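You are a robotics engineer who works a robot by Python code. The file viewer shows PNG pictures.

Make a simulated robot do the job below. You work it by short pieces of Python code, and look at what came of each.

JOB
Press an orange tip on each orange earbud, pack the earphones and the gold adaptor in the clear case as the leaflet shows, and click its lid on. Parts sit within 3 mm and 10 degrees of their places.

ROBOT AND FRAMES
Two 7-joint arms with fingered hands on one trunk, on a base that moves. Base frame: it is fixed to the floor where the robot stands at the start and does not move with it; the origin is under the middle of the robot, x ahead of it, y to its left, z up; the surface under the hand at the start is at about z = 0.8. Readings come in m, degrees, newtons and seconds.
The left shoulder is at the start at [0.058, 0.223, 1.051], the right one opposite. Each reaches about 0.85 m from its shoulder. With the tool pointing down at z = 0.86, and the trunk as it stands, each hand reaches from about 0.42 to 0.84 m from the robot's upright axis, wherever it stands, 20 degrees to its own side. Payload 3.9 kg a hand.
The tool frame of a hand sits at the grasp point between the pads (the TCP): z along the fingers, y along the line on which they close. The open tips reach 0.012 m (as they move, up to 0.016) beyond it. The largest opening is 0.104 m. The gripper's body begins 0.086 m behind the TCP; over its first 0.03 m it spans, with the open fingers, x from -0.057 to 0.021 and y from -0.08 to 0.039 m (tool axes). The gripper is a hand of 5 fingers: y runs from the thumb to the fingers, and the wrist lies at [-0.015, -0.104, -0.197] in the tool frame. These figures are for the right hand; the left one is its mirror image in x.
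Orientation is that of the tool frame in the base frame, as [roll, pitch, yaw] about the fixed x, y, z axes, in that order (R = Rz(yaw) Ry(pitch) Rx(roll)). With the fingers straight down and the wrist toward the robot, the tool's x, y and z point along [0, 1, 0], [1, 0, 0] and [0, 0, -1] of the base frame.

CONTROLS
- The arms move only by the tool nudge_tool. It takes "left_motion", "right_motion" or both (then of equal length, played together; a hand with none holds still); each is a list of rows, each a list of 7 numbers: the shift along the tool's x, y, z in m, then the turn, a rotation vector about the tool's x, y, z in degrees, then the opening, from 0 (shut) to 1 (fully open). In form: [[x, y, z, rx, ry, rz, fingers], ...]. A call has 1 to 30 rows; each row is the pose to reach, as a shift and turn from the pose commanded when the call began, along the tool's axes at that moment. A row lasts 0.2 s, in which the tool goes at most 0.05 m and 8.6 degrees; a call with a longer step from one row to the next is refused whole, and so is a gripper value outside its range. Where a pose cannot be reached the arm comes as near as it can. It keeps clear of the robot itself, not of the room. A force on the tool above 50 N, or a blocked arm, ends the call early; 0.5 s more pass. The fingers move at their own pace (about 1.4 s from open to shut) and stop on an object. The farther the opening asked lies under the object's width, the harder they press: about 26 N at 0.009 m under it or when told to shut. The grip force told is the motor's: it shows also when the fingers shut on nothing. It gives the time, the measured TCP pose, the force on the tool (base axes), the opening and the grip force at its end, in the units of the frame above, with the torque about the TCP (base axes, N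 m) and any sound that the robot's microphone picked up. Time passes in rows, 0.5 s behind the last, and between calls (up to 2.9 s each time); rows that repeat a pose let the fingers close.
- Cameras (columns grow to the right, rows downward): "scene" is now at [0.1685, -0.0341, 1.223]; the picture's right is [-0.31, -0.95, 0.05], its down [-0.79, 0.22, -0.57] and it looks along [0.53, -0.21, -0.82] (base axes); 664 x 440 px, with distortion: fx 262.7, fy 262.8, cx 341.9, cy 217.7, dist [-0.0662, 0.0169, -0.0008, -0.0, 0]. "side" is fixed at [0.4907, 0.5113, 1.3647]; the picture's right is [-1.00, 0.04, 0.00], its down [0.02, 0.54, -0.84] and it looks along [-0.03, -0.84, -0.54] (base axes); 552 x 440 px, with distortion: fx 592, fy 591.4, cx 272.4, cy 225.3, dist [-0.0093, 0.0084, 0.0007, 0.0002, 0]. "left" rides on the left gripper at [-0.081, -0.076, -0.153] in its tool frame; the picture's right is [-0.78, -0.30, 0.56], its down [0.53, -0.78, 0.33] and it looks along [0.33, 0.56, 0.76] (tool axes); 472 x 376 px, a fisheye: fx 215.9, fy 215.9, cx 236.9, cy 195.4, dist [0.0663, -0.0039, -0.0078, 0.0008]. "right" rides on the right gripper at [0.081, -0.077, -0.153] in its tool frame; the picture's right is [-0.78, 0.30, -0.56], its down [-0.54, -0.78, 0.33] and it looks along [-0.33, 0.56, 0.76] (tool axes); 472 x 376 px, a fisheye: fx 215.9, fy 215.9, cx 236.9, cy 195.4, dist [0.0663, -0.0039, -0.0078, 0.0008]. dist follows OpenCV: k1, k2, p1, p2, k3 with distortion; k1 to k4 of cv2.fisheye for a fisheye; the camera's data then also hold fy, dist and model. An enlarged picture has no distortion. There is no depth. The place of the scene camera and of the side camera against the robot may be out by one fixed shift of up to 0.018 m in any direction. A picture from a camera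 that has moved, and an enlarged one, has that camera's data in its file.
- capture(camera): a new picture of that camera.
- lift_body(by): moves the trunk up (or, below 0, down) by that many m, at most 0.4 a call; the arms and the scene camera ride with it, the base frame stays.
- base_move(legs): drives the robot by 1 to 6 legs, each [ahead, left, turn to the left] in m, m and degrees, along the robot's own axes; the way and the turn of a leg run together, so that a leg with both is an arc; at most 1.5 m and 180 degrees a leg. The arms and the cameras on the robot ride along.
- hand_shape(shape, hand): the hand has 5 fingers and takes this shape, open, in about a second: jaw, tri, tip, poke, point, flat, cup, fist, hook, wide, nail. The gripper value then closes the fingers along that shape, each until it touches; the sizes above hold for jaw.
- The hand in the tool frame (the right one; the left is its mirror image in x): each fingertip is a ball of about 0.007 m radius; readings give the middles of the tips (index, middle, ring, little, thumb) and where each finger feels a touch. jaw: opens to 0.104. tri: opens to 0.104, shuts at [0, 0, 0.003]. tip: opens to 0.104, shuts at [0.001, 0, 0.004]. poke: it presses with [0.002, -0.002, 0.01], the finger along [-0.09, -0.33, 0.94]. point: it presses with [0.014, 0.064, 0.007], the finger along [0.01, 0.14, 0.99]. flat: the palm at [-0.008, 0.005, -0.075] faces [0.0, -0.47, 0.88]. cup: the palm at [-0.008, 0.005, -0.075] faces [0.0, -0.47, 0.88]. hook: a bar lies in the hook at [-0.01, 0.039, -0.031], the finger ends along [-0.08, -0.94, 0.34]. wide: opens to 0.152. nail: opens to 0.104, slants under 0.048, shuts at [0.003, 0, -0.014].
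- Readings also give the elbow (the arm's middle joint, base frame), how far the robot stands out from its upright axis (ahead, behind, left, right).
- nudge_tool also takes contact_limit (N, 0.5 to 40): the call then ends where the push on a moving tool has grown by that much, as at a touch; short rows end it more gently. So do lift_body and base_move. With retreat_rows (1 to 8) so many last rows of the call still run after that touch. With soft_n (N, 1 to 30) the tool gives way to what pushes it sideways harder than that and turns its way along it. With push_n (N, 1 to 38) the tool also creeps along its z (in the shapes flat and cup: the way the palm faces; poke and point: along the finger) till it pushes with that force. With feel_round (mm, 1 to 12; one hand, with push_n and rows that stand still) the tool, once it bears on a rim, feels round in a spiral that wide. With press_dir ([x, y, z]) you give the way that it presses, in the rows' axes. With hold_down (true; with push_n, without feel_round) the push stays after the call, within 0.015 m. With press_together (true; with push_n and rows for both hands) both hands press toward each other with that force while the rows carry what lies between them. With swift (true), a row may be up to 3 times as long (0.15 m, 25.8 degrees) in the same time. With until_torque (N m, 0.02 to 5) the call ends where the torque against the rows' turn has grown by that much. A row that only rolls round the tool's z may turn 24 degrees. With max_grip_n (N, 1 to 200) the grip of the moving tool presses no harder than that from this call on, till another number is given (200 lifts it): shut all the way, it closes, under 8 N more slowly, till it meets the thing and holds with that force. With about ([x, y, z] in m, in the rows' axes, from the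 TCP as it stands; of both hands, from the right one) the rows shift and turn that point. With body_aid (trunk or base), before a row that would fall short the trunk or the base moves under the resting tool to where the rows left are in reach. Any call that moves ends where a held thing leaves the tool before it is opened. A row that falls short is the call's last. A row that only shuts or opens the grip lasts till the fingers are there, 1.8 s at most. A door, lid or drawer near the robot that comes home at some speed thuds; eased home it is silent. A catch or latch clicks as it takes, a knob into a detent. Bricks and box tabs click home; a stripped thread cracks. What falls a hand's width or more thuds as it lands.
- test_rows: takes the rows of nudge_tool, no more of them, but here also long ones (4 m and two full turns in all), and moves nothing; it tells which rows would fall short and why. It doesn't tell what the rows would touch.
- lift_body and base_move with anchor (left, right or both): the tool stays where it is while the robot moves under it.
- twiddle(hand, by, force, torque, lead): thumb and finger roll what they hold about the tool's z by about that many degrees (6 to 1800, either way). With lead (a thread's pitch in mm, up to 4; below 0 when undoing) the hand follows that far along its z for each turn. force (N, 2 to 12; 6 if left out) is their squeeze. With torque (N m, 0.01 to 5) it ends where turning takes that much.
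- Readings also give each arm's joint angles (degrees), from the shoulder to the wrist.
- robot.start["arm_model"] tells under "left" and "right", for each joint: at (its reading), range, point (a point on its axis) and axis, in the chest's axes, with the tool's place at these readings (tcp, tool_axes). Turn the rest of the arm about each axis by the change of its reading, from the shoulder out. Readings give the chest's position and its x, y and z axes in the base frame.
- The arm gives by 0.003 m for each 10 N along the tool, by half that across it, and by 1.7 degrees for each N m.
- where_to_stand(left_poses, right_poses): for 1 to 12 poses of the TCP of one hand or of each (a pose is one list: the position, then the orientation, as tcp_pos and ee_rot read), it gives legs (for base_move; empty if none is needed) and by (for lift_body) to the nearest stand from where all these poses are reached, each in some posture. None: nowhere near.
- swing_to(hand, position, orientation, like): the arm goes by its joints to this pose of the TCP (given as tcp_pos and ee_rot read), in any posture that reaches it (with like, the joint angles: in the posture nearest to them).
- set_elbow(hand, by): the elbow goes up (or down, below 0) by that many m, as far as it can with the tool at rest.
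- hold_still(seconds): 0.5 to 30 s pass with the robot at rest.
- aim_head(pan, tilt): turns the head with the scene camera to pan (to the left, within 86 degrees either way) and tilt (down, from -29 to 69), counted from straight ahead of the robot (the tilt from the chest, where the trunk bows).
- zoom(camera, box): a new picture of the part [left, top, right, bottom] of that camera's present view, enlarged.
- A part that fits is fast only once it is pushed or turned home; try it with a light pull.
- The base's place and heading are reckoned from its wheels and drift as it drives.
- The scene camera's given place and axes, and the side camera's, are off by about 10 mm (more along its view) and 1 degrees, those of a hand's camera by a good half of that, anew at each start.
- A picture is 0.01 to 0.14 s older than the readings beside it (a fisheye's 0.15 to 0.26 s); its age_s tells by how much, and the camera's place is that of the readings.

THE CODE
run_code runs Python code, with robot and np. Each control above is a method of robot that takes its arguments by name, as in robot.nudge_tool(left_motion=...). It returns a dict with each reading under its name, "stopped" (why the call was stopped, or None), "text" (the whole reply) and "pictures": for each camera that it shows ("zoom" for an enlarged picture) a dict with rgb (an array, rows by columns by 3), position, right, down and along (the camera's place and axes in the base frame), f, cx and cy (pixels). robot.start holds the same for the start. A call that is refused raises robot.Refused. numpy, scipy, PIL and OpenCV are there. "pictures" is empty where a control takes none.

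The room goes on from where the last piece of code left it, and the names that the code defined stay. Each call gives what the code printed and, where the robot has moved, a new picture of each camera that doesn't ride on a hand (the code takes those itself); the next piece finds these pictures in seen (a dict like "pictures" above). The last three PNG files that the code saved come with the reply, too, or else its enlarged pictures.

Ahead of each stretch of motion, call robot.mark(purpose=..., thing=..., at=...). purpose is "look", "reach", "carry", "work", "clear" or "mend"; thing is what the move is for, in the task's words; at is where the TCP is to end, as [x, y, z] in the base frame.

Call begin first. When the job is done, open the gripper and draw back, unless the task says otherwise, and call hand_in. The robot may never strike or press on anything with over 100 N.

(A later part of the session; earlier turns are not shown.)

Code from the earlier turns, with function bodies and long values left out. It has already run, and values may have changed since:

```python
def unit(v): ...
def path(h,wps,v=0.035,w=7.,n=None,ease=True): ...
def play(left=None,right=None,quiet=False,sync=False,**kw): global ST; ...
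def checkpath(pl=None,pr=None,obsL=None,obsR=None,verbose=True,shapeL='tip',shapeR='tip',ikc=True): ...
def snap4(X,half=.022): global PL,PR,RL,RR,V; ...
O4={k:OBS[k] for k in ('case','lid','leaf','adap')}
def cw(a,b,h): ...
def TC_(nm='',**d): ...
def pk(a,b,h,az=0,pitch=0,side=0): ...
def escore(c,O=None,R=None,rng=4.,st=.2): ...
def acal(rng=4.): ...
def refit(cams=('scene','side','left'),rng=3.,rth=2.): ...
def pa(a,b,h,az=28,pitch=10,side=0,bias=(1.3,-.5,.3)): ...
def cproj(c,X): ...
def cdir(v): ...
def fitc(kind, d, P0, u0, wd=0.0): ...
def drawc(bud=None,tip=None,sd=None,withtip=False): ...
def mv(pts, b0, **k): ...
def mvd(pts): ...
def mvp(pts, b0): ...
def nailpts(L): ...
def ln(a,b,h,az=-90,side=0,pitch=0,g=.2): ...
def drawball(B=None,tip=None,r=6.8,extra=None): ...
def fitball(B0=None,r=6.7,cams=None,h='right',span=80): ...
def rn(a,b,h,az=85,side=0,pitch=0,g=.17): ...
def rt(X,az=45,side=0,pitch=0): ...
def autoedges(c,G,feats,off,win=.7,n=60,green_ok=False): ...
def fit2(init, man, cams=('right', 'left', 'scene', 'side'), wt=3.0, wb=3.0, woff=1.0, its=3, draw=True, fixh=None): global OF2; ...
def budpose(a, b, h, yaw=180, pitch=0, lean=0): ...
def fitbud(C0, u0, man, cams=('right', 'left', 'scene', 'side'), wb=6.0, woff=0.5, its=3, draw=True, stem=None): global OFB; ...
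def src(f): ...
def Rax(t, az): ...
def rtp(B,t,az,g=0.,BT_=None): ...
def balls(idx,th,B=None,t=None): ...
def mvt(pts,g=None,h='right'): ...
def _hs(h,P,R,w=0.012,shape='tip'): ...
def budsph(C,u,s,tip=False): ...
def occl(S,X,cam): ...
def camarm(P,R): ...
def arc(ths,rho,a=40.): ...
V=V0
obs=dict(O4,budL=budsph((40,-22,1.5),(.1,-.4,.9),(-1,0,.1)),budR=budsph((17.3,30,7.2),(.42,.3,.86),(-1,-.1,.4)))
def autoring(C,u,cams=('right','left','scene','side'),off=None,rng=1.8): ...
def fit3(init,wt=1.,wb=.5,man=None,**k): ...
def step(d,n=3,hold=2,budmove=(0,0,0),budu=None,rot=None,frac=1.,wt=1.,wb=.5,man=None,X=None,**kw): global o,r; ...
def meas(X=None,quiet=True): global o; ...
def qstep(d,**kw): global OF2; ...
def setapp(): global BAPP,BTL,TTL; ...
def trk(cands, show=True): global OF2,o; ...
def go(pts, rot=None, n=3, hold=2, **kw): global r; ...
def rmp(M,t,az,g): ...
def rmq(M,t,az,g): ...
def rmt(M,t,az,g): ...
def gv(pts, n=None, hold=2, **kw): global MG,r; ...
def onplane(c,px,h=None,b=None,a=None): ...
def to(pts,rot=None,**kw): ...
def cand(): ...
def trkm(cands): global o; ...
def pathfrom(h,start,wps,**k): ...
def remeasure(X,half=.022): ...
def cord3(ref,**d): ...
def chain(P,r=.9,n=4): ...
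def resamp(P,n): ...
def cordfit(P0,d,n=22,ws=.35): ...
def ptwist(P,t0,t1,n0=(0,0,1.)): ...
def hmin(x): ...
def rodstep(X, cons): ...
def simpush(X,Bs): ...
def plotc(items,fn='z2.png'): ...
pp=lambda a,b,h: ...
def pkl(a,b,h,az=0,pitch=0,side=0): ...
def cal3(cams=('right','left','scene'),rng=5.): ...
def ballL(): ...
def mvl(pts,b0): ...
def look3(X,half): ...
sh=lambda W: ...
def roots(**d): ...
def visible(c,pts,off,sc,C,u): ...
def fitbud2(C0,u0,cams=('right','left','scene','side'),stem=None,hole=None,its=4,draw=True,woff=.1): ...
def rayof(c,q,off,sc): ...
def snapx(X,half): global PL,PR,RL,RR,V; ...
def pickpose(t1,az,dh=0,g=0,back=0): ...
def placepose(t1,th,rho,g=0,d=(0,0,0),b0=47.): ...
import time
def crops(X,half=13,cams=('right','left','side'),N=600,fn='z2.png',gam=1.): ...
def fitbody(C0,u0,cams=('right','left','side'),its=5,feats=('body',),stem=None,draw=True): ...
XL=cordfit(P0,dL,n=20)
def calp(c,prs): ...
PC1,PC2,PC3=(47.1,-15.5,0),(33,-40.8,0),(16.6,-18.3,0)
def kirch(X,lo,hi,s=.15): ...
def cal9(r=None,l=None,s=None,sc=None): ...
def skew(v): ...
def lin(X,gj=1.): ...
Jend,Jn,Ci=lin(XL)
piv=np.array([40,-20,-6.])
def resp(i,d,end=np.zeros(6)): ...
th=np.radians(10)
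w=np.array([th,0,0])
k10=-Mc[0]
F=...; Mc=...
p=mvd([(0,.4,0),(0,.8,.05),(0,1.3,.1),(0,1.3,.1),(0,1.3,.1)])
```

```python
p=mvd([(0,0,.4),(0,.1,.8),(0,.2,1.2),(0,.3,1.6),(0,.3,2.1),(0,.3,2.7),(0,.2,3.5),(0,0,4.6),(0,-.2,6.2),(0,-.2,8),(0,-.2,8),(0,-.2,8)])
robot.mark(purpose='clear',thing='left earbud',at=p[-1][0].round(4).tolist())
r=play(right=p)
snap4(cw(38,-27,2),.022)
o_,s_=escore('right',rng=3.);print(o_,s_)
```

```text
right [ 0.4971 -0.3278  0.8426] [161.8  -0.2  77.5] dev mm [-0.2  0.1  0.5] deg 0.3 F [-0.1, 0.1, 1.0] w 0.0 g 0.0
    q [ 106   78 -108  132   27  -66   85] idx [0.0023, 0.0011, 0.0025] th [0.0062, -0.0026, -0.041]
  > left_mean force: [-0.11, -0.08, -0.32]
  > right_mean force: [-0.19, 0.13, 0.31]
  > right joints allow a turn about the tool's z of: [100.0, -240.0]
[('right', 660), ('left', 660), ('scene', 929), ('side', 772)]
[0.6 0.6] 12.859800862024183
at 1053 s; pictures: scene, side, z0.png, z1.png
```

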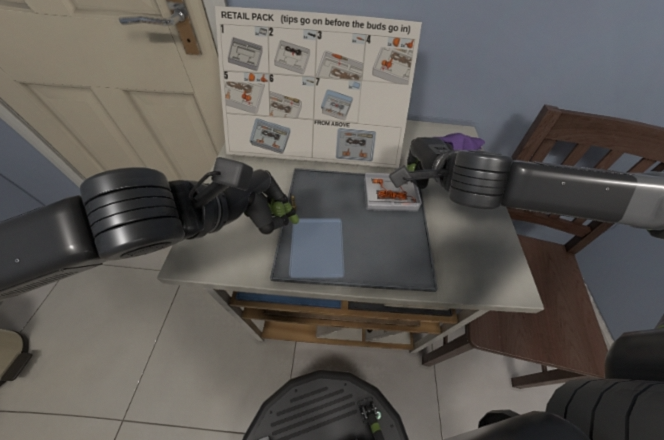

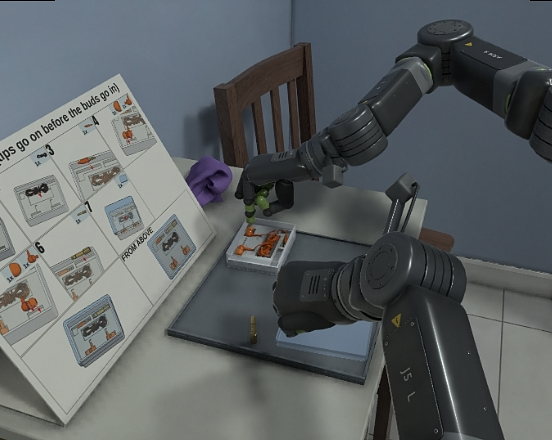

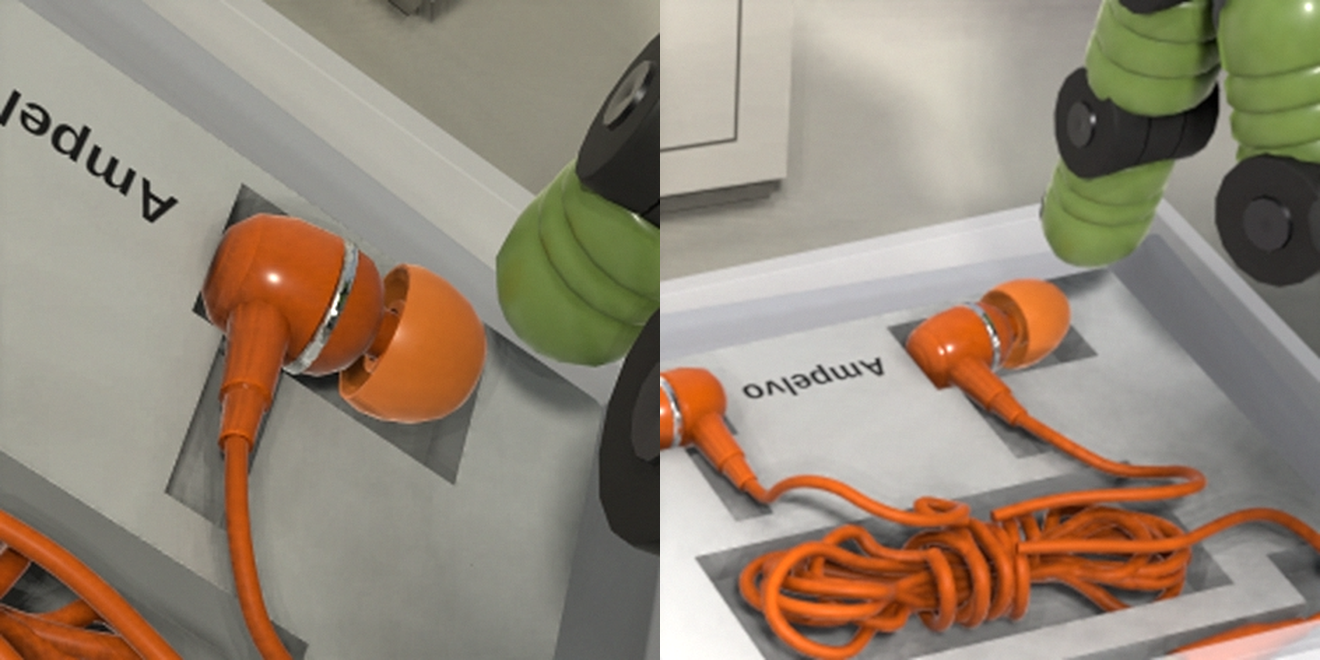

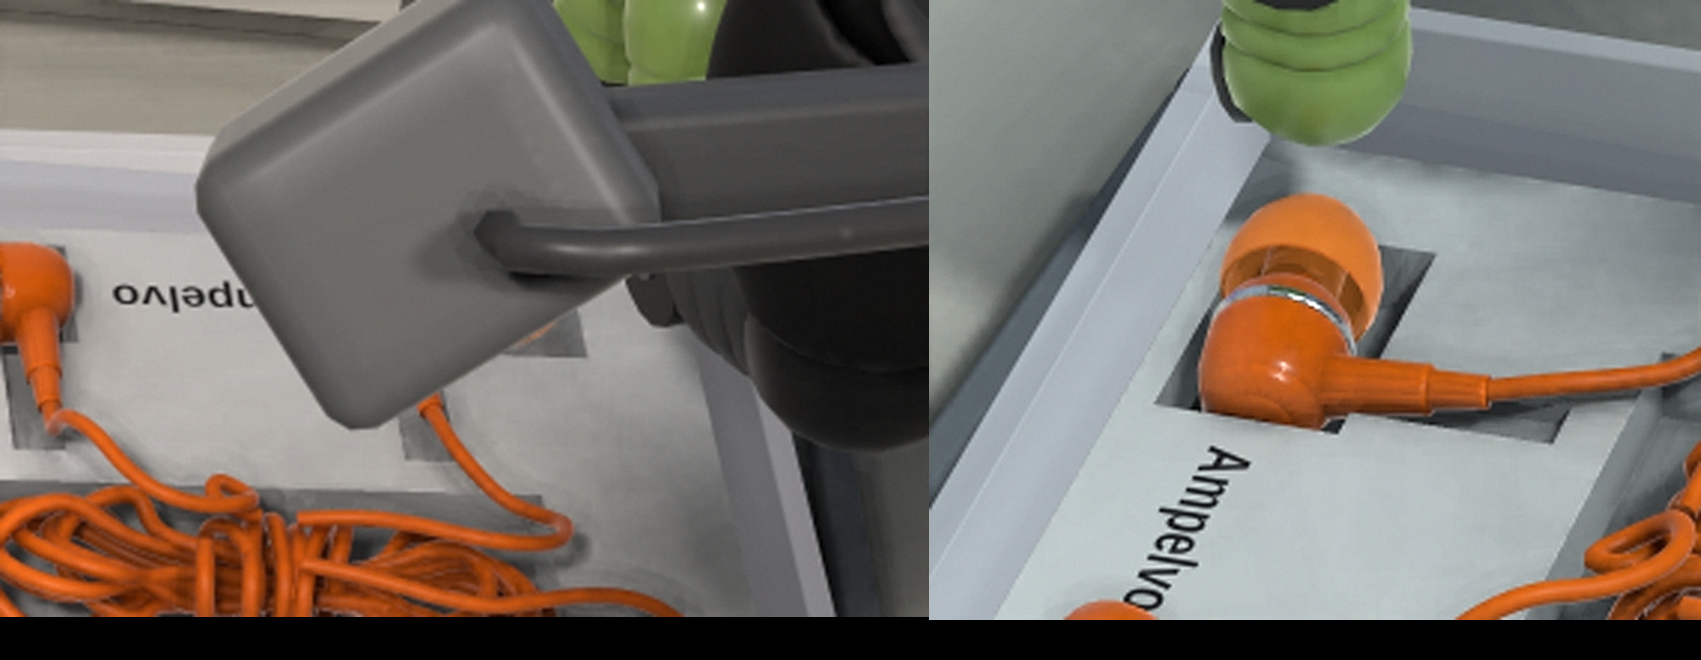

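```python
C_=np.array([40,-22.5,-.5])
def field(contact=None,freeyaw=True):
    # unit tip-down rotation of the bud; yaw and stem pitch free
    n=len(XL);E=np.zeros((6,3));
    for k in range(3):
        w=np.eye(3)[k];E[:,k]=np.r_[np.cross(w,XL[-1]-C_),w]
    A=Jend;
    if contact: A=np.vstack([Jend,Jn[contact][2:3]]);E=np.vstack([E,np.zeros((1,3))])
    K=np.linalg.inv(A@Ci@A.T);Kr=E.T@K@E
    fr=[1,2] if freeyaw else [1]
    x=np.zeros(3);x[0]=np.radians(10);x[fr]=-np.linalg.solve(Kr[np.ix_(fr,fr)],Kr[fr,0]*x[0])
    D=Jn@(Ci@A.T@K@E@x);print('bud rot deg',np.degrees(x).round(1),'torque',(Kr@x).round(4));return D
D=field(15)
for X,d in zip(XL,D): print(X.round(1),d.round(2))
cal9([(242,184),(455,483),(165,492)],[(888,326),(1098,357),(1019,457)],[(1156,403),(1436,253),(1553,443)])
CL,uL=fitbody((40,-22.8,0),(0,-1,.2),feats=('body','sil'),stem=dict(right=(235,445),left=(1022,419),side=(1491,390)),draw=False)
```

```text
bud rot deg [10.   1.7 -1.7] torque [0.004 0.    0.   ]
[ 2.1 -3.7  6.8] [0. 0. 0.]
[ 1.8 -6.8  7.5] [-0.  0.  0.]
[ 1.3 -9.9  8. ] [-0.01  0.    0.01]
[  0.6 -12.9   8.5] [-0.02  0.    0.01]
[ -0.7 -15.7   9.2] [-0.03  0.01 -0.  ]
[ -2.4 -18.2  10.1] [-0.04  0.01 -0.02]
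[ -4.  -20.7  11.1] [-0.05  0.01 -0.05]
[ -4.9 -23.6  11.6] [-0.08  0.01 -0.11]
[ -4.7 -26.5  11.2] [-0.11  0.01 -0.2 ]
[ -3.4 -29.1  10.3] [-0.15  0.04 -0.3 ]
[ -1.4 -30.9   8.9] [-0.17  0.08 -0.39]
[  1.1 -31.9   7.4] [-0.18  0.13 -0.44]
[  3.6 -32.    5.6] [-0.17  0.22 -0.44]
[  5.9 -31.3   3.7] [-0.15  0.35 -0.37]
[  8.2 -29.8   2.2] [-0.12  0.44 -0.22]
[ 10.7 -27.8   1.7] [-0.07  0.44 -0.  ]
[ 13.2 -25.9   2. ] [-0.02  0.35  0.22]
[ 15.9 -24.3   2.2] [0.03 0.24 0.39]
[ 18.9 -23.1   2.2] [0.06 0.17 0.5 ]
[ 22.  -22.3   1.7] [0.07 0.14 0.56]
right [[0.7, 0.3], [0.8, 0.6], [0.8, 0.2]] was [ 0.4521 -1.    ]
left [[1.7, 0.1], [1.7, 0.7], [1.5, -0.2]] was [1.636  0.1571]
side [[0.3, 0.1], [0.6, 0.2], [-0.0, 0.1]] was [0.313  0.1661]
n {'right': (61, 24), 'left': (60, 22), 'side': (54, 20)} scale 1.7% tip gap 0.38 doff [ 0.1  0.  -0.1  0.   0.  -0. ]
bud [ 40.1 -22.5  -0.3] elev 11.7 yaw 3.0 dome centre [ 40.6 -32.    1.7]
stem end [ 22.6 -21.6   1.5] [ 0.1  0.  -0.  -0.1  0.1  0.1]
stem elev 6.8 total angle off 13.8
at 1053 s; pictures: none, as the robot has not moved
```

```python
def hol(X):
    t=np.diff(X,axis=0);t/=np.linalg.norm(t,axis=1)[:,None];t=np.vstack([T0_,t,T1_]);ph=np.unwrap(np.arctan2(t[:,1],t[:,0]));return np.degrees((.5*(t[1:,2]+t[:-1,2])*np.diff(ph)).sum())
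T0_=unit(XL[1]-XL[0]);T1_=unit(XL[-1]-XL[-2])
def fresp(i,f,contact=None):
    A=Jend if not contact else np.vstack([Jend,Jn[contact][2:3]])
    g=Jn[i].T@f;lam=-np.linalg.solve(A@Ci@A.T,A@Ci@g);q=Ci@(g+A.T@lam);D=Jn@q;s=1/np.linalg.norm(D[i])
    F=-lam[:3];Mc=-lam[3:6]+np.cross(XL[-1]-C_,F)
    return D*s,Mc*s/k10*10,F*s*6/k10*10,s*6/k10*10,(hol(XL+D*s*.01)-hol(XL))*100
for ct in (None,15):
  for i in (3,5,7,9,11,12,13,15,17):
    for nm,f in (('-h',(0,0,-1.)),('+a',(1.,0,0))):
        if ct==i: continue
        D,Mc,F,pf,dh=fresp(i,np.array(f),ct);print(ct,i,nm,'moves',D[i].round(2),'top',D[7].round(2),'low',D[15].round(2),'M',Mc.round(1),'force %.0f'%pf,'dHol %.1f'%dh)
```

```text
None 3 -h moves [-0.19 -0.14 -0.97] top [-0.65 -0.19 -1.99] low [ 0.03 -0.02 -0.72] M [  7.6 -33.3   2.2] force 48 dHol 5.1
None 3 +a moves [ 0.96 -0.12  0.26] top [ 1.27 -0.08  1.01] low [ 0.17 -0.32  0.22] M [-0.1  0.9  9.5] force 66 dHol -6.2
None 5 -h moves [-0.31 -0.1  -0.95] top [-0.5  -0.12 -1.33] low [ 0.01  0.01 -0.48] M [  4.9 -20.2   0.3] force 14 dHol 3.0
None 5 +a moves [ 0.83 -0.14  0.55] top [ 0.96 -0.11  0.9 ] low [ 0.13 -0.25  0.2 ] M [-0.6  0.9  5.6] force 25 dHol -4.7
None 7 -h moves [-0.38 -0.08 -0.92] top [-0.38 -0.08 -0.92] low [-0.    0.03 -0.35] M [  3.8 -13.9  -1. ] force 6 dHol 1.4
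None 7 +a moves [ 0.67 -0.08  0.74] top [ 0.67 -0.08  0.74] low [ 0.09 -0.17  0.17] M [-1.3  0.7  1.5] force 12 dHol -2.8
None 9 -h moves [-0.36 -0.03 -0.93] top [-0.32 -0.06 -0.77] low [-0.02  0.05 -0.35] M [  4.3 -14.4  -2.5] force 5 dHol 0.3
None 9 +a moves [ 0.55 -0.08  0.83] top [ 0.53 -0.04  0.68] low [ 0.08 -0.16  0.19] M [-2.8  1.5 -3.2] force 11 dHol -1.6
None 11 -h moves [-0.31  0.01 -0.95] top [-0.29 -0.07 -0.75] low [-0.03  0.09 -0.42] M [  5.9 -19.4  -4.4] force 5 dHol -0.8
None 11 +a moves [ 0.49 -0.17  0.85] top [ 0.52 -0.04  0.68] low [ 0.11 -0.21  0.26] M [-5.6  4.6 -9.6] force 15 dHol -0.5
None 12 -h moves [-0.27  0.04 -0.96] top [-0.27 -0.08 -0.78] low [-0.04  0.1  -0.49] M [  7.2 -24.3  -5.3] force 7 dHol -1.3
None 12 +a moves [ 0.48 -0.3   0.83] top [ 0.56 -0.06  0.66] low [ 0.15 -0.28  0.31] M [ -7.8   8.  -13.6] force 20 dHol 0.2
None 13 -h moves [-0.2   0.1  -0.98] top [-0.27 -0.1  -0.85] low [-0.05  0.12 -0.58] M [  8.9 -32.1  -6.2] force 8 dHol -2.0
None 13 +a moves [ 0.47 -0.52  0.72] top [ 0.59 -0.11  0.53] low [ 0.22 -0.41  0.33] M [-10.9  14.3 -18.1] force 31 dHol 1.1
None 15 -h moves [-0.06  0.15 -0.99] top [-0.3  -0.18 -1.2 ] low [-0.06  0.15 -0.99] M [ 15.  -81.4  -7.7] force 22 dHol -3.8
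None 15 +a moves [ 0.46 -0.86  0.23] top [ 0.59 -0.23  0.05] low [ 0.46 -0.86  0.23] M [-15.4  39.  -14. ] force 85 dHol 3.2
None 17 -h moves [-0.08  0.04 -1.  ] top [-0.4  -0.33 -1.97] low [-0.09  0.17 -1.88] M [  27.9 -385.2   -9.4] force 107 dHol -7.3
None 17 +a moves [ 0.33 -0.9   0.3 ] top [ 0.82 -0.2   0.51] low [ 0.62 -1.4   0.68] M [-17.9 181.8  24.2] force 416 dHol 6.6
15 3 -h moves [-0.18 -0.14 -0.97] top [-0.57 -0.08 -1.48] low [ 0.1  -0.17 -0.  ] M [-4.5 35.  10.4] force 64 dHol 10.4
15 3 +a moves [ 0.97 -0.14  0.2 ] top [ 1.25 -0.12  0.77] low [ 0.16 -0.3   0.  ] M [  3.2 -17.3   8.1] force 69 dHol -7.3
15 5 -h moves [-0.36 -0.08 -0.93] top [-0.56 -0.05 -1.18] low [ 0.06 -0.1  -0.  ] M [-3.6 29.8  6.2] force 22 dHol 7.6
15 5 +a moves [ 0.88 -0.17  0.45] top [ 1.   -0.16  0.74] low [ 0.13 -0.24  0.  ] M [  2.6 -16.9   4.5] force 28 dHol -6.0
15 7 -h moves [-0.47 -0.02 -0.88] top [-0.47 -0.02 -0.88] low [ 0.03 -0.04 -0.  ] M [-2.6 25.6  3. ] force 11 dHol 4.8
15 7 +a moves [ 0.75 -0.13  0.65] top [ 0.75 -0.13  0.65] low [ 0.09 -0.18  0.  ] M [  1.6 -16.3   0.2] force 15 dHol -4.3
15 9 -h moves [-0.52  0.01 -0.86] top [-0.49  0.   -0.8 ] low [ 0.01  0.   -0.  ] M [-2.2 32.6  0.4] force 11 dHol 3.6
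15 9 +a moves [ 0.67 -0.14  0.73] top [ 0.66 -0.11  0.63] low [ 0.1  -0.19  0.  ] M [  0.2 -20.3  -6.6] force 15 dHol -3.2
15 11 -h moves [-0.54  0.03 -0.84] top [-0.57  0.02 -0.88] low [-0.03  0.08 -0.  ] M [-1.7 54.8 -4. ] force 19 dHol 3.0
15 11 +a moves [ 0.66 -0.3   0.69] top [ 0.74 -0.15  0.61] low [ 0.15 -0.28  0.  ] M [ -2.8 -28.5 -19.5] force 25 dHol -2.5
15 12 -h moves [-0.52  0.08 -0.85] top [-0.63  0.02 -0.97] low [-0.07  0.15 -0.  ] M [-0.8 78.  -7.7] force 32 dHol 2.5
15 12 +a moves [ 0.65 -0.5   0.57] top [ 0.81 -0.21  0.5 ] low [ 0.22 -0.4   0.  ] M [ -5.5 -30.  -27.9] force 35 dHol -1.7
15 13 -h moves [-0.46  0.21 -0.86] top [-0.73  0.01 -1.16] low [-0.11  0.25 -0.  ] M [  0.9 119.8 -13. ] force 65 dHol 2.0
15 13 +a moves [ 0.59 -0.73  0.33] top [ 0.74 -0.26  0.19] low [ 0.31 -0.56  0.  ] M [ -8.9 -20.3 -31.7] force 47 dHol -0.2
15 17 -h moves [-0.04 -0.12 -0.99] top [0.61 0.03 1.15] low [ 0.07 -0.41 -0.  ] M [  -2.5 -839.7   19.1] force 392 dHol -0.2
15 17 +a moves [ 0.33 -0.94  0.04] top [ 0.67 -0.35 -0.34] low [ 0.63 -1.41  0.  ] M [ -8.2 136.3  20.5] force 450 dHol 4.4
at 1053 s; pictures: none, as the robot has not moved
```

```python
print(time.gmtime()[3:6])
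RA=dict(az=45,pitch=14)
p=path('right',[pk(34,-36,25,az=10,pitch=17),pk(5,-28,27,az=32,pitch=15),pk(-14.5,-24.5,23,**RA),pk(-14.5,-24.5,18,**RA)],v=.012)
checkpath(None,p,None,{'case':O4['case'],'arch':chain(np.array([cw(*x) for x in XL])) if False else obs['arch']},shapeL='poke',shapeR='poke')
robot.mark(purpose='mend',thing="left earbud's cord: stand its loop up to ease the twist",at=p[-1][0].round(4).tolist())
r=play(right=p+[p[-1]]*2)
remeasure(cw(8,-22,6),.03)
B=fitball()
```

```text
(17, 42, 33)
8 rows {'r-case': (8.3, 7), 'r-arch': (26.2, 7), 'r-low': (22.8, 7), 'r-ikerr': (-0.0, 7), 'r-margin': (12.7, 0), 'r-tab': (157.0, 0), 'hands': (155.6, 0)} {'left': [83, 33, -74, 126, 52, -64, 90], 'right': [71, 90, -71, 127, 72, -33, 17]}
right [ 0.4532 -0.3025  0.8403] [165.7   0.2 118. ] dev mm [ 1.9 -1.  -0.7] deg 0.4 F [-0.3, 1.4, -0.6] w 0.0 g 0.0
    q [ 107   90 -106  128   71  -33   17] idx [0.0023, 0.0011, 0.0025] th [0.0062, -0.0026, -0.041]
  > left_mean force: [-0.08, -0.1, 0.49]
  > right_mean force: [0.27, 0.6, -0.24]
  > right joints allow a turn about the tool's z of: [140.0, 0.0]
case moved [ 0.06  0.14 -0.1 ] score 242 CH -17.0
offsets right [ 1.  -2.4] (52) | left [0.8 0.4] (71) | scene [-1.4  0. ] (80) | side [0.  0.2] (89)
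ball seen [-12.4 -25.7  18.2] r 6.7 kin [-12.3 -25.   18.4] n {'right': 2, 'left': 10, 'scene': 0, 'side': 10} rms 0.43
at 1055 s; pictures: scene, side, z0.png, z1.png
```

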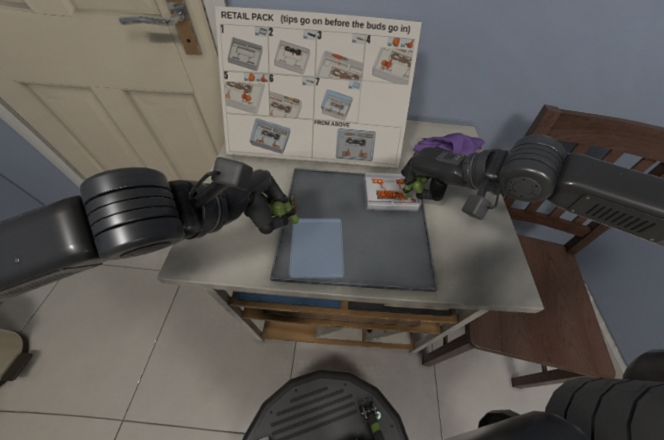

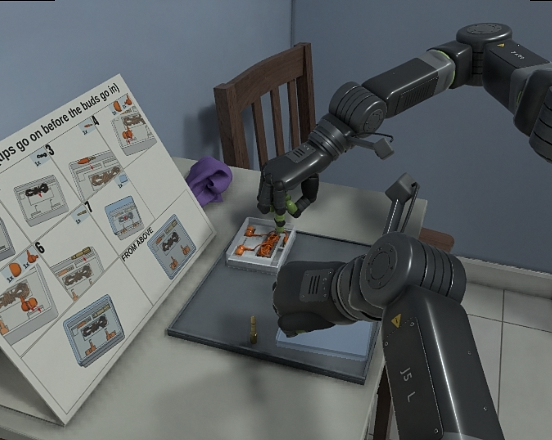

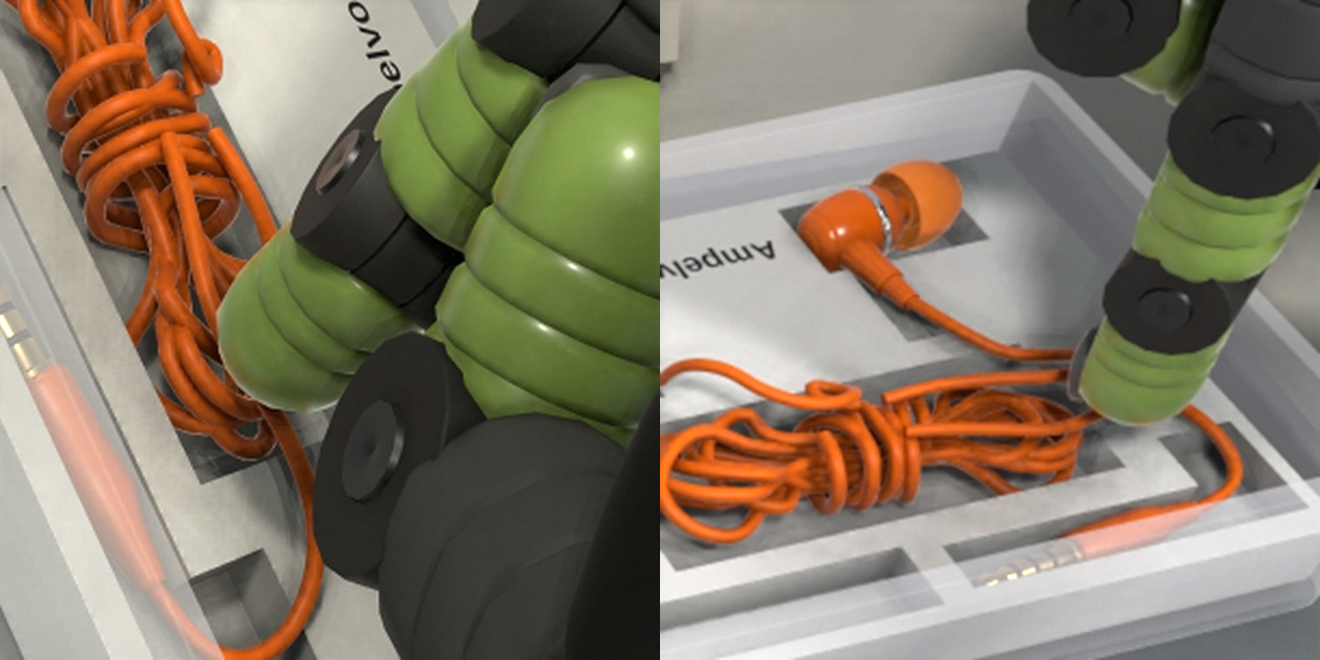

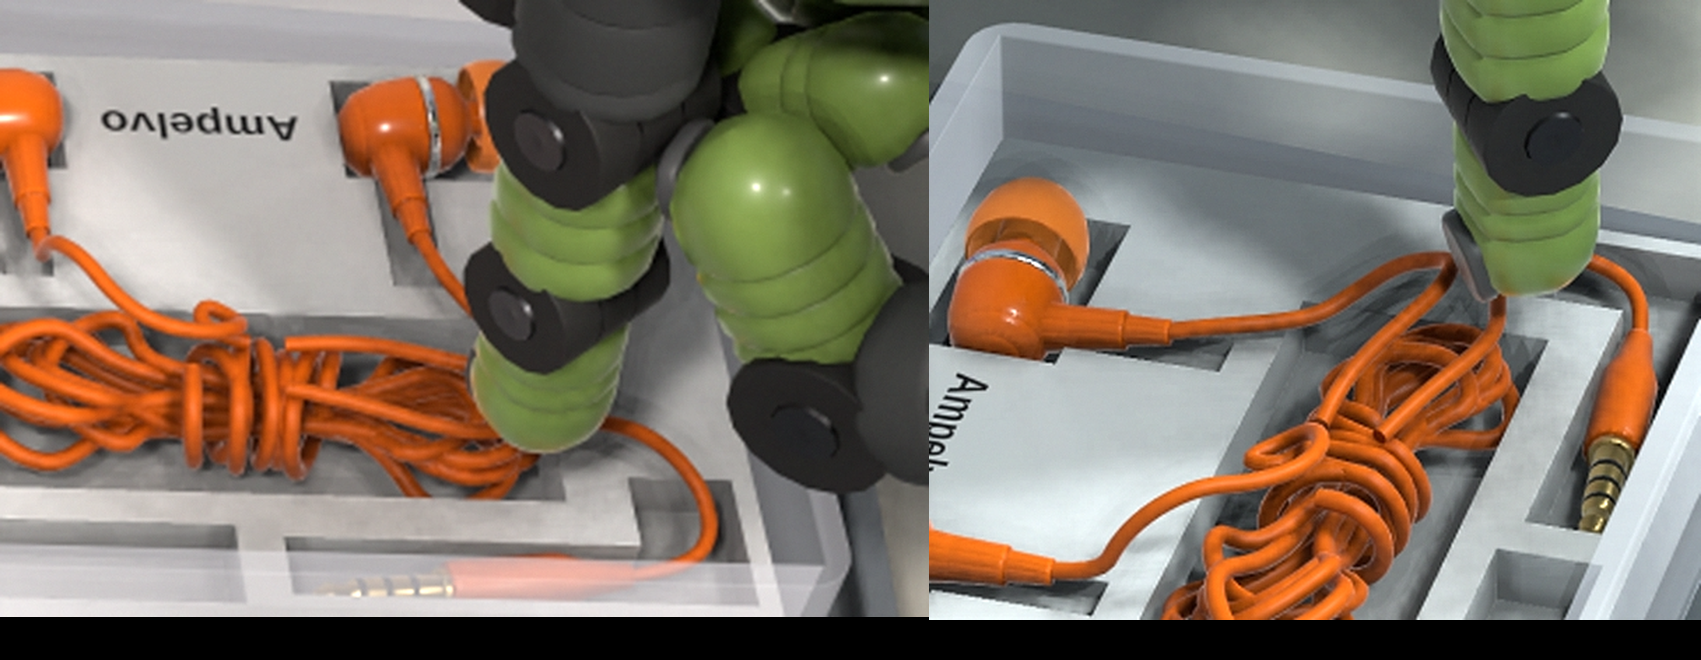

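```python
b0=B.copy()
p=mv([(-13.2,-25.7,16.4),(-13.2,-25.7,14.6),(-12,-25.7,14.2),(-10.6,-25.7,14.8),(-9.2,-25.7,15.8),(-7.8,-25.7,16.9),(-6.4,-25.7,17.9),(-6.4,-25.7,17.9),(-6.4,-25.7,17.9)],b0)
robot.mark(purpose='mend',thing="left earbud's cord: stand its loop up to ease the twist",at=p[-1][0].round(4).tolist())
r=play(right=p)
snap4(cw(8,-22,6),.03)
B=fitball()
```

```text
right [ 0.4576 -0.3024  0.8399] [165.7   0.2 118. ] dev mm [ 0.6  0.8 -0.8] deg 0.4 F [0.3, 0.7, -0.1] w 0.0 g 0.0
    q [ 107   90 -106  127   71  -33   17] idx [0.0024, -0.0009, 0.003] th [0.0062, -0.0026, -0.041]
  > left_mean force: [-0.36, -0.18, -0.14]
  > right_mean force: [0.32, -0.3, -0.07]
  > right joints allow a turn about the tool's z of: [140.0, 0.0]
[('right', 660), ('left', 660), ('scene', 929), ('side', 772)]
ball seen [ -8.  -26.   16.8] r 6.7 kin [ -8.3 -25.3  16.9] n {'right': 4, 'left': 8, 'scene': 1, 'side': 9} rms 0.34
at 1057 s; pictures: scene, side, z0.png, z1.png
```

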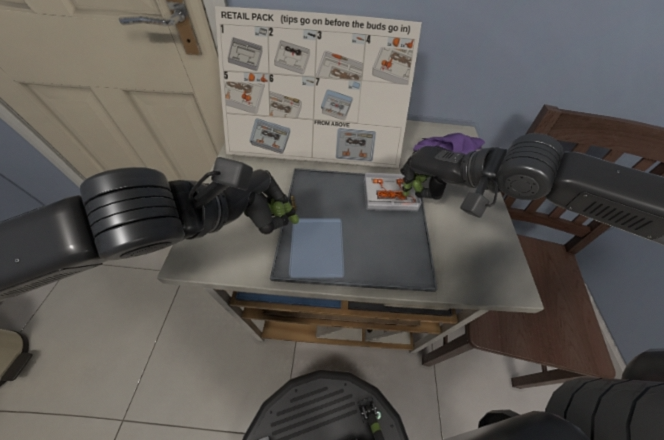

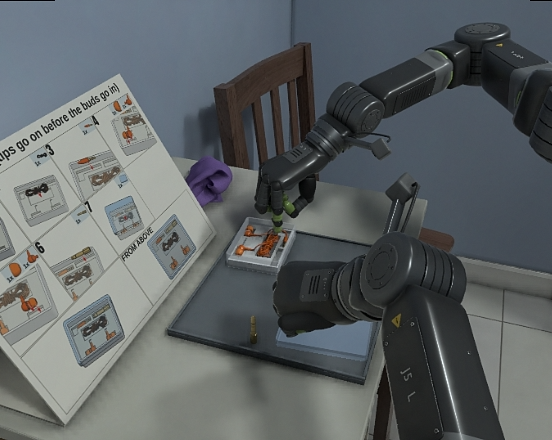

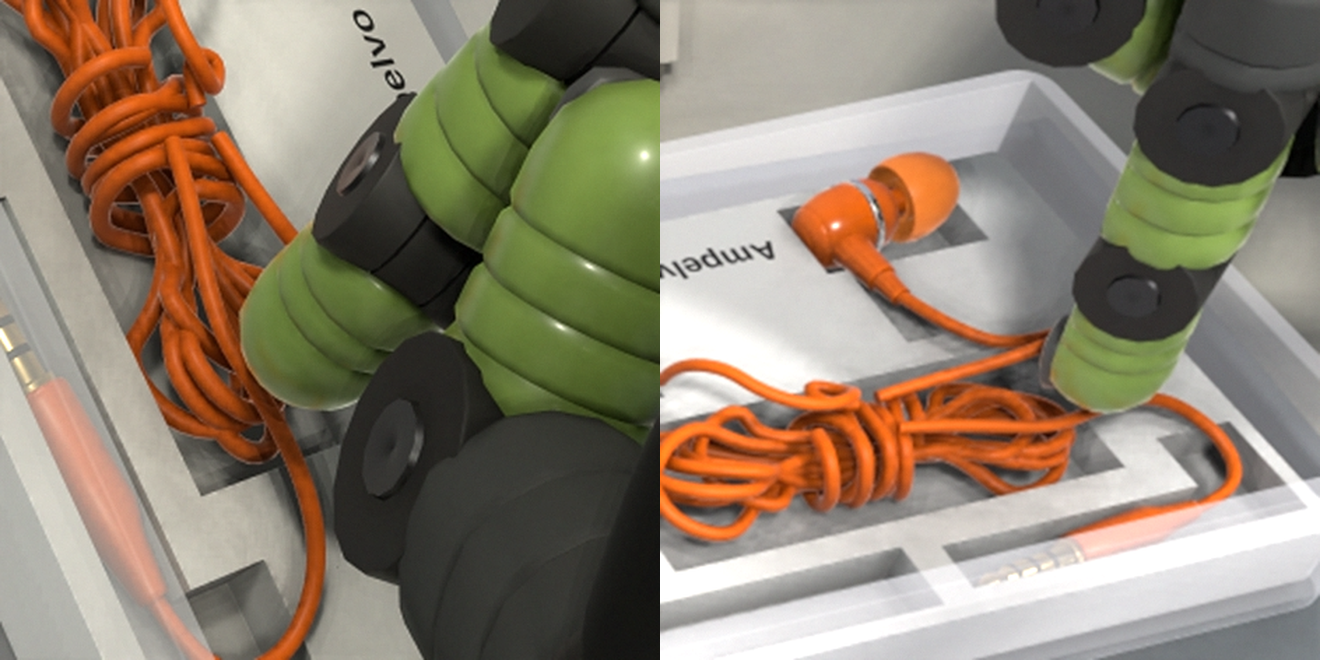

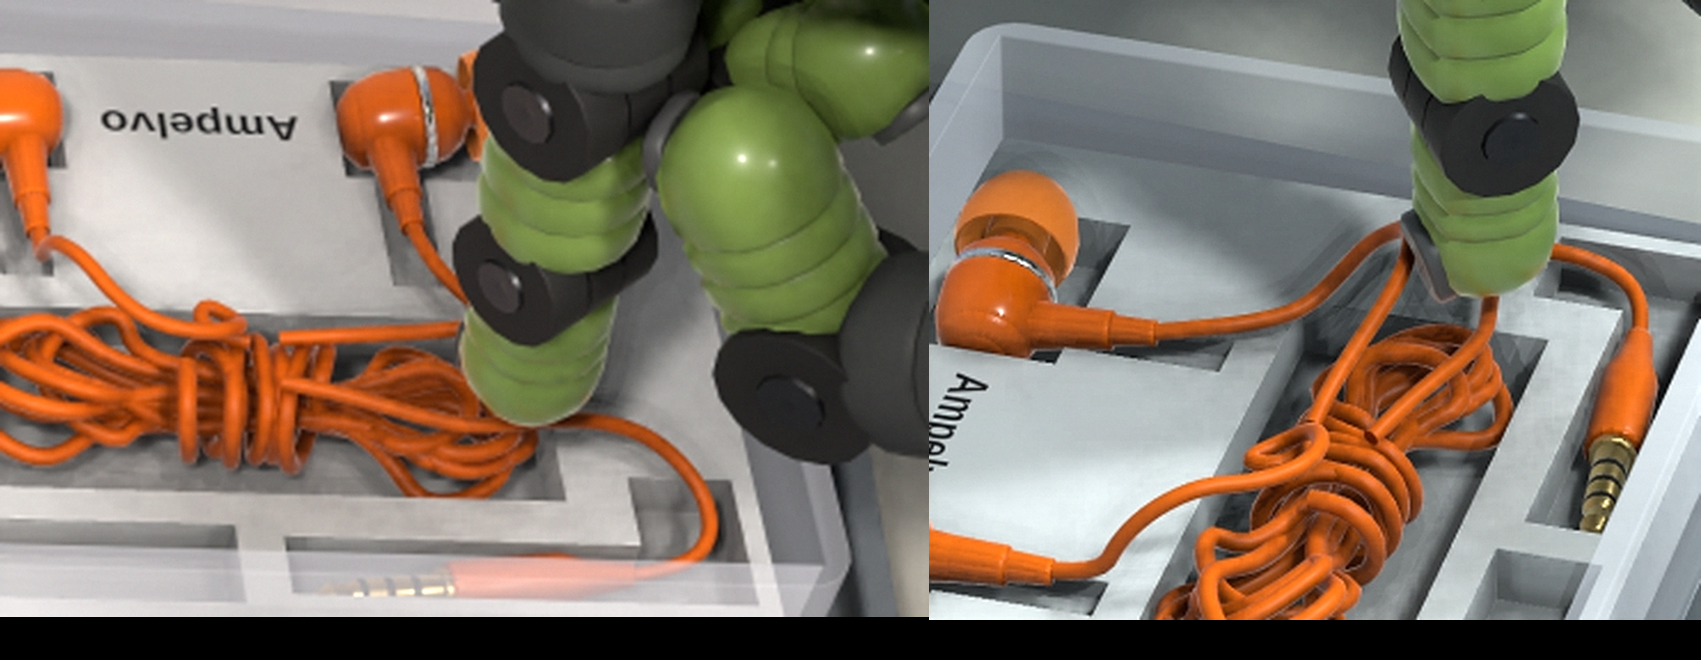

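```python
p=mvd([(-1.2,0,-.3),(-2.6,0,-.3),(-4,0,.5),(-5,-.5,4),(-5,-2,9),(-5,-4,13),(-5,-4,13),(-5,-4,13)])
robot.mark(purpose='clear',thing="left earbud's cord",at=p[-1][0].round(4).tolist())
r=play(right=p)
snap4(cw(14,-22,4),.03)
```

```text
right [ 0.4527 -0.3061  0.8536] [165.7   0.1 118. ] dev mm [ 1.6 -0.5 -0.1] deg 0.3 F [0.2, -0.6, -0.9] w 0.0 g 0.0
    q [ 108   91 -104  128   74  -35   15] idx [0.0024, -0.0009, 0.003] th [0.0062, -0.0026, -0.041]
  > left_mean force: [-0.16, -0.02, 0.1]
  > right_mean force: [0.09, 0.17, -0.18]
  > right joints allow a turn about the tool's z of: [140.0, -190.0]
[('right', 660), ('left', 660), ('scene', 929), ('side', 772)]
at 1059 s; pictures: scene, side, z0.png, z1.png
```

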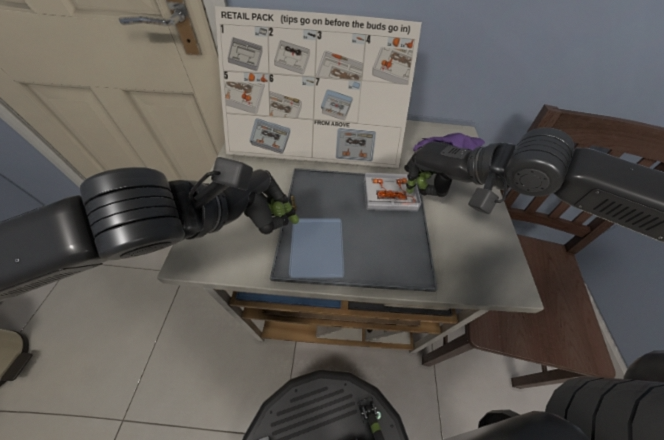

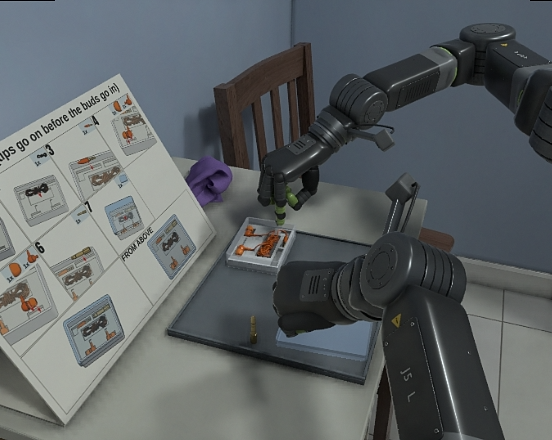

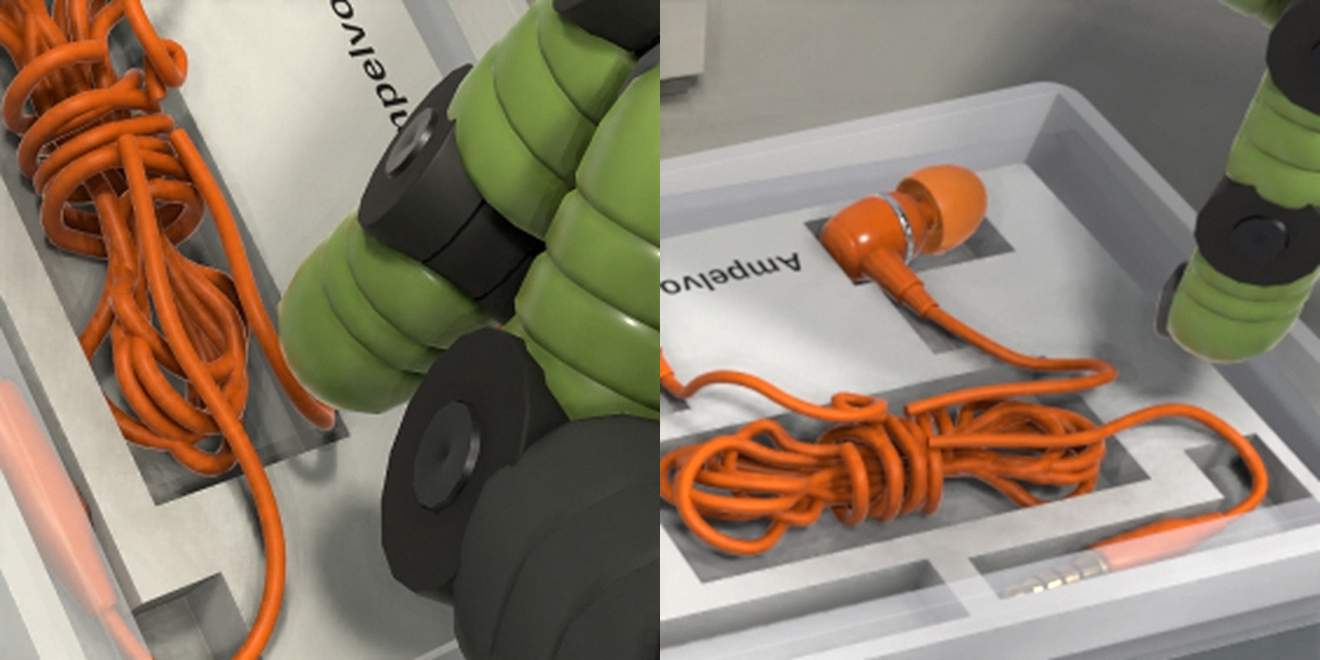

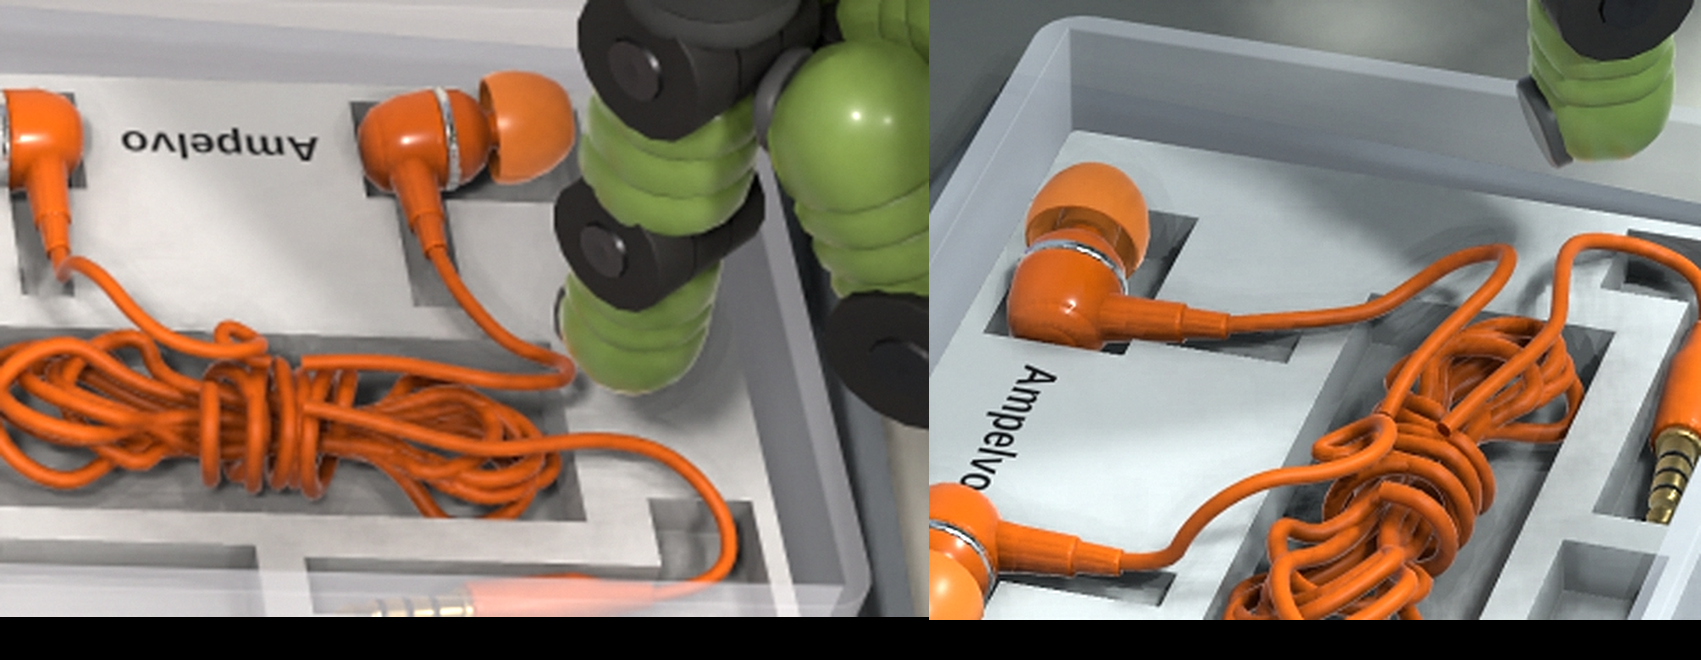

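```python
calp('left',[(PC1,(805,221)),(PC2,(1015,252)),(PC3,(935,353))]);calp('side',[(PC1,(985,333)),(PC2,(1199,218)),(PC3,(1287,362))]);calp('scene',[(PC1,(349,101)),(PC3,(414,305))])
C3=('left','scene','side')
CL,uL=fitbody((40.8,-22.5,.3),(.06,-1,.3),cams=C3,feats=('body','sil'),stem=dict(left=(933,312),side=(1229,324),scene=(434,251)))
dL=dict(left=[(908,411),(950,399),(1000,392),(1050,389),(1090,384),(1110,373),(1100,364),(1070,364),(1035,364),(1000,352),(965,332),(934,313)],
 scene=[(305,361),(360,361),(420,367),(470,376),(520,383),(555,381),(569,371),(558,360),(525,347),(490,322),(460,288),(435,252)],
 side=[(1384,412),(1410,365),(1438,327),(1470,295),(1498,270),(1511,255),(1500,249),(1470,255),(1435,272),(1400,298),(1360,313),(1310,319),(1270,322),(1229,324)])
XL2=cordfit(XL,dL,n=20);print((XL2-XL).round(1)[::2],XL2[:,2].max(),hol(XL2),hol(XL))
```

```text
left [[1.6, 0.0], [1.6, 0.6], [1.3, -0.2]] was [0.8 0.4]
side [[0.4, 0.2], [0.7, 0.3], [-0.0, 0.1]] was [0.  0.2]
scene [[-0.9, -0.1], [-0.9, -0.3]] was [-1.4  0. ]
n {'left': (62, 23), 'scene': (69, 25), 'side': (54, 29)} scale 1.1% tip gap 0.43 doff [-0.1 -0.   0.   0.1  0.  -0.1]
bud [ 41.2 -22.8  -0.2] elev 15.9 yaw 1.9 dome centre [ 41.5 -32.1   2.4]
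stem end [ 23.6 -21.4   1.3] [-0.2 -0.1  0.2  0.1  0.2 -0. ]
stem elev 6.2 total angle off 17.1
[[ 1.1 -0.2 -1.1]
 [ 1.6 -1.1 -1.8]
 [ 3.1 -2.  -3.4]
 [ 4.1 -2.5 -4. ]
 [ 1.5  0.2 -0.8]
 [ 1.   1.1 -0. ]
 [ 0.6  1.   0.1]
 [ 0.3  0.5 -0.1]
 [ 0.4  0.2 -0.7]
 [ 0.9  0.6 -0.7]] 10.393007142764363 -39.95329464388581 -57.06176500094299
at 1059 s; pictures: z2.png
```

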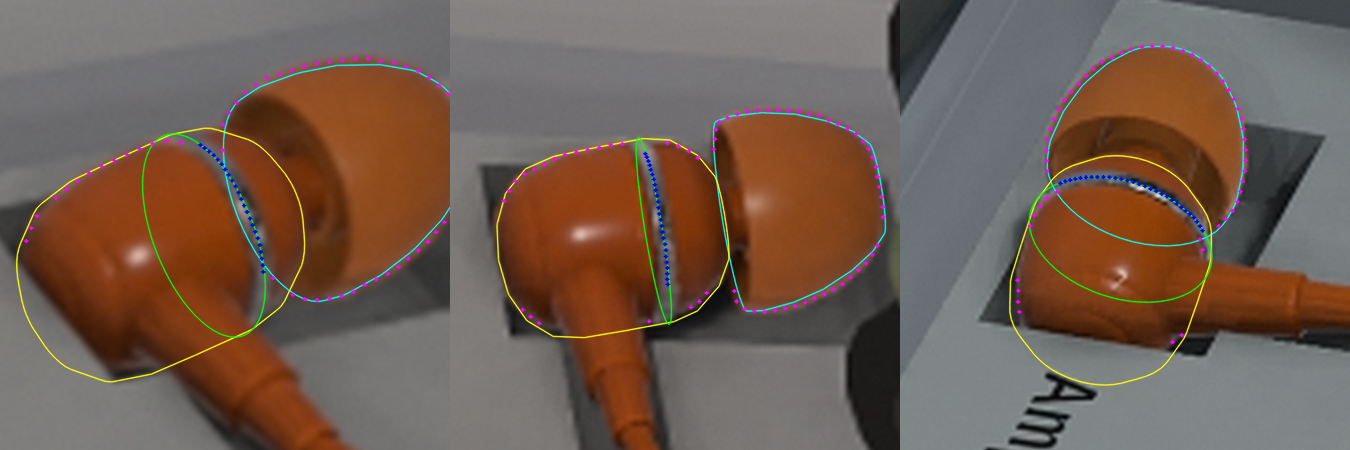

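```python
RA=dict(az=35,pitch=14)
p=path('right',[pk(12,-32,29,az=41,pitch=14),pk(36,-34,25,**RA),pk(38.8,-34.3,19.5,**RA)],v=.012)
checkpath(None,p,None,{k:O4[k] for k in ('case','leaf')},shapeL='poke',shapeR='poke')
robot.mark(purpose='mend',thing='left earbud: press its tip down against the far wall',at=p[-1][0].round(4).tolist())
r=play(right=p+[p[-1]]*2)
snap4(cw(38,-27,4),.022)
B=fitball(cams=C3)
```

```text
6 rows {'r-case': (6.7, 5), 'r-leaf': (45.0, 5), 'r-low': (24.3, 5), 'r-ikerr': (-0.0, 5), 'r-margin': (18.0, 0), 'r-tab': (161.0, 5), 'hands': (210.1, 5)} {'left': [83, 33, -74, 126, 52, -64, 90], 'right': [76, 84, -72, 121, 62, -38, 30]}
right [ 0.5003 -0.3273  0.8425] [165.9   0.2 108.1] dev mm [ 1.  -1.1 -0. ] deg 0.2 F [-0.1, 0.5, 0.6] w 0.0 g 0.1
    q [ 105   84 -104  120   61  -35   32] idx [0.0024, -0.0009, 0.003] th [0.0062, -0.0026, -0.041]
  > left_mean force: [0.2, -0.24, 0.41]
  > right_mean force: [0.44, 0.09, -0.15]
  > right joints allow a turn about the tool's z of: [140.0, -10.0]
[('right', 660), ('left', 660), ('scene', 929), ('side', 772)]
ball seen [ 41.4 -35.6  19.3] r 6.8 kin [ 40.9 -34.8  20.8] n {'left': 17, 'scene': 18, 'side': 15} rms 0.20
at 1060 s; pictures: scene, side, z0.png, z1.png
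```

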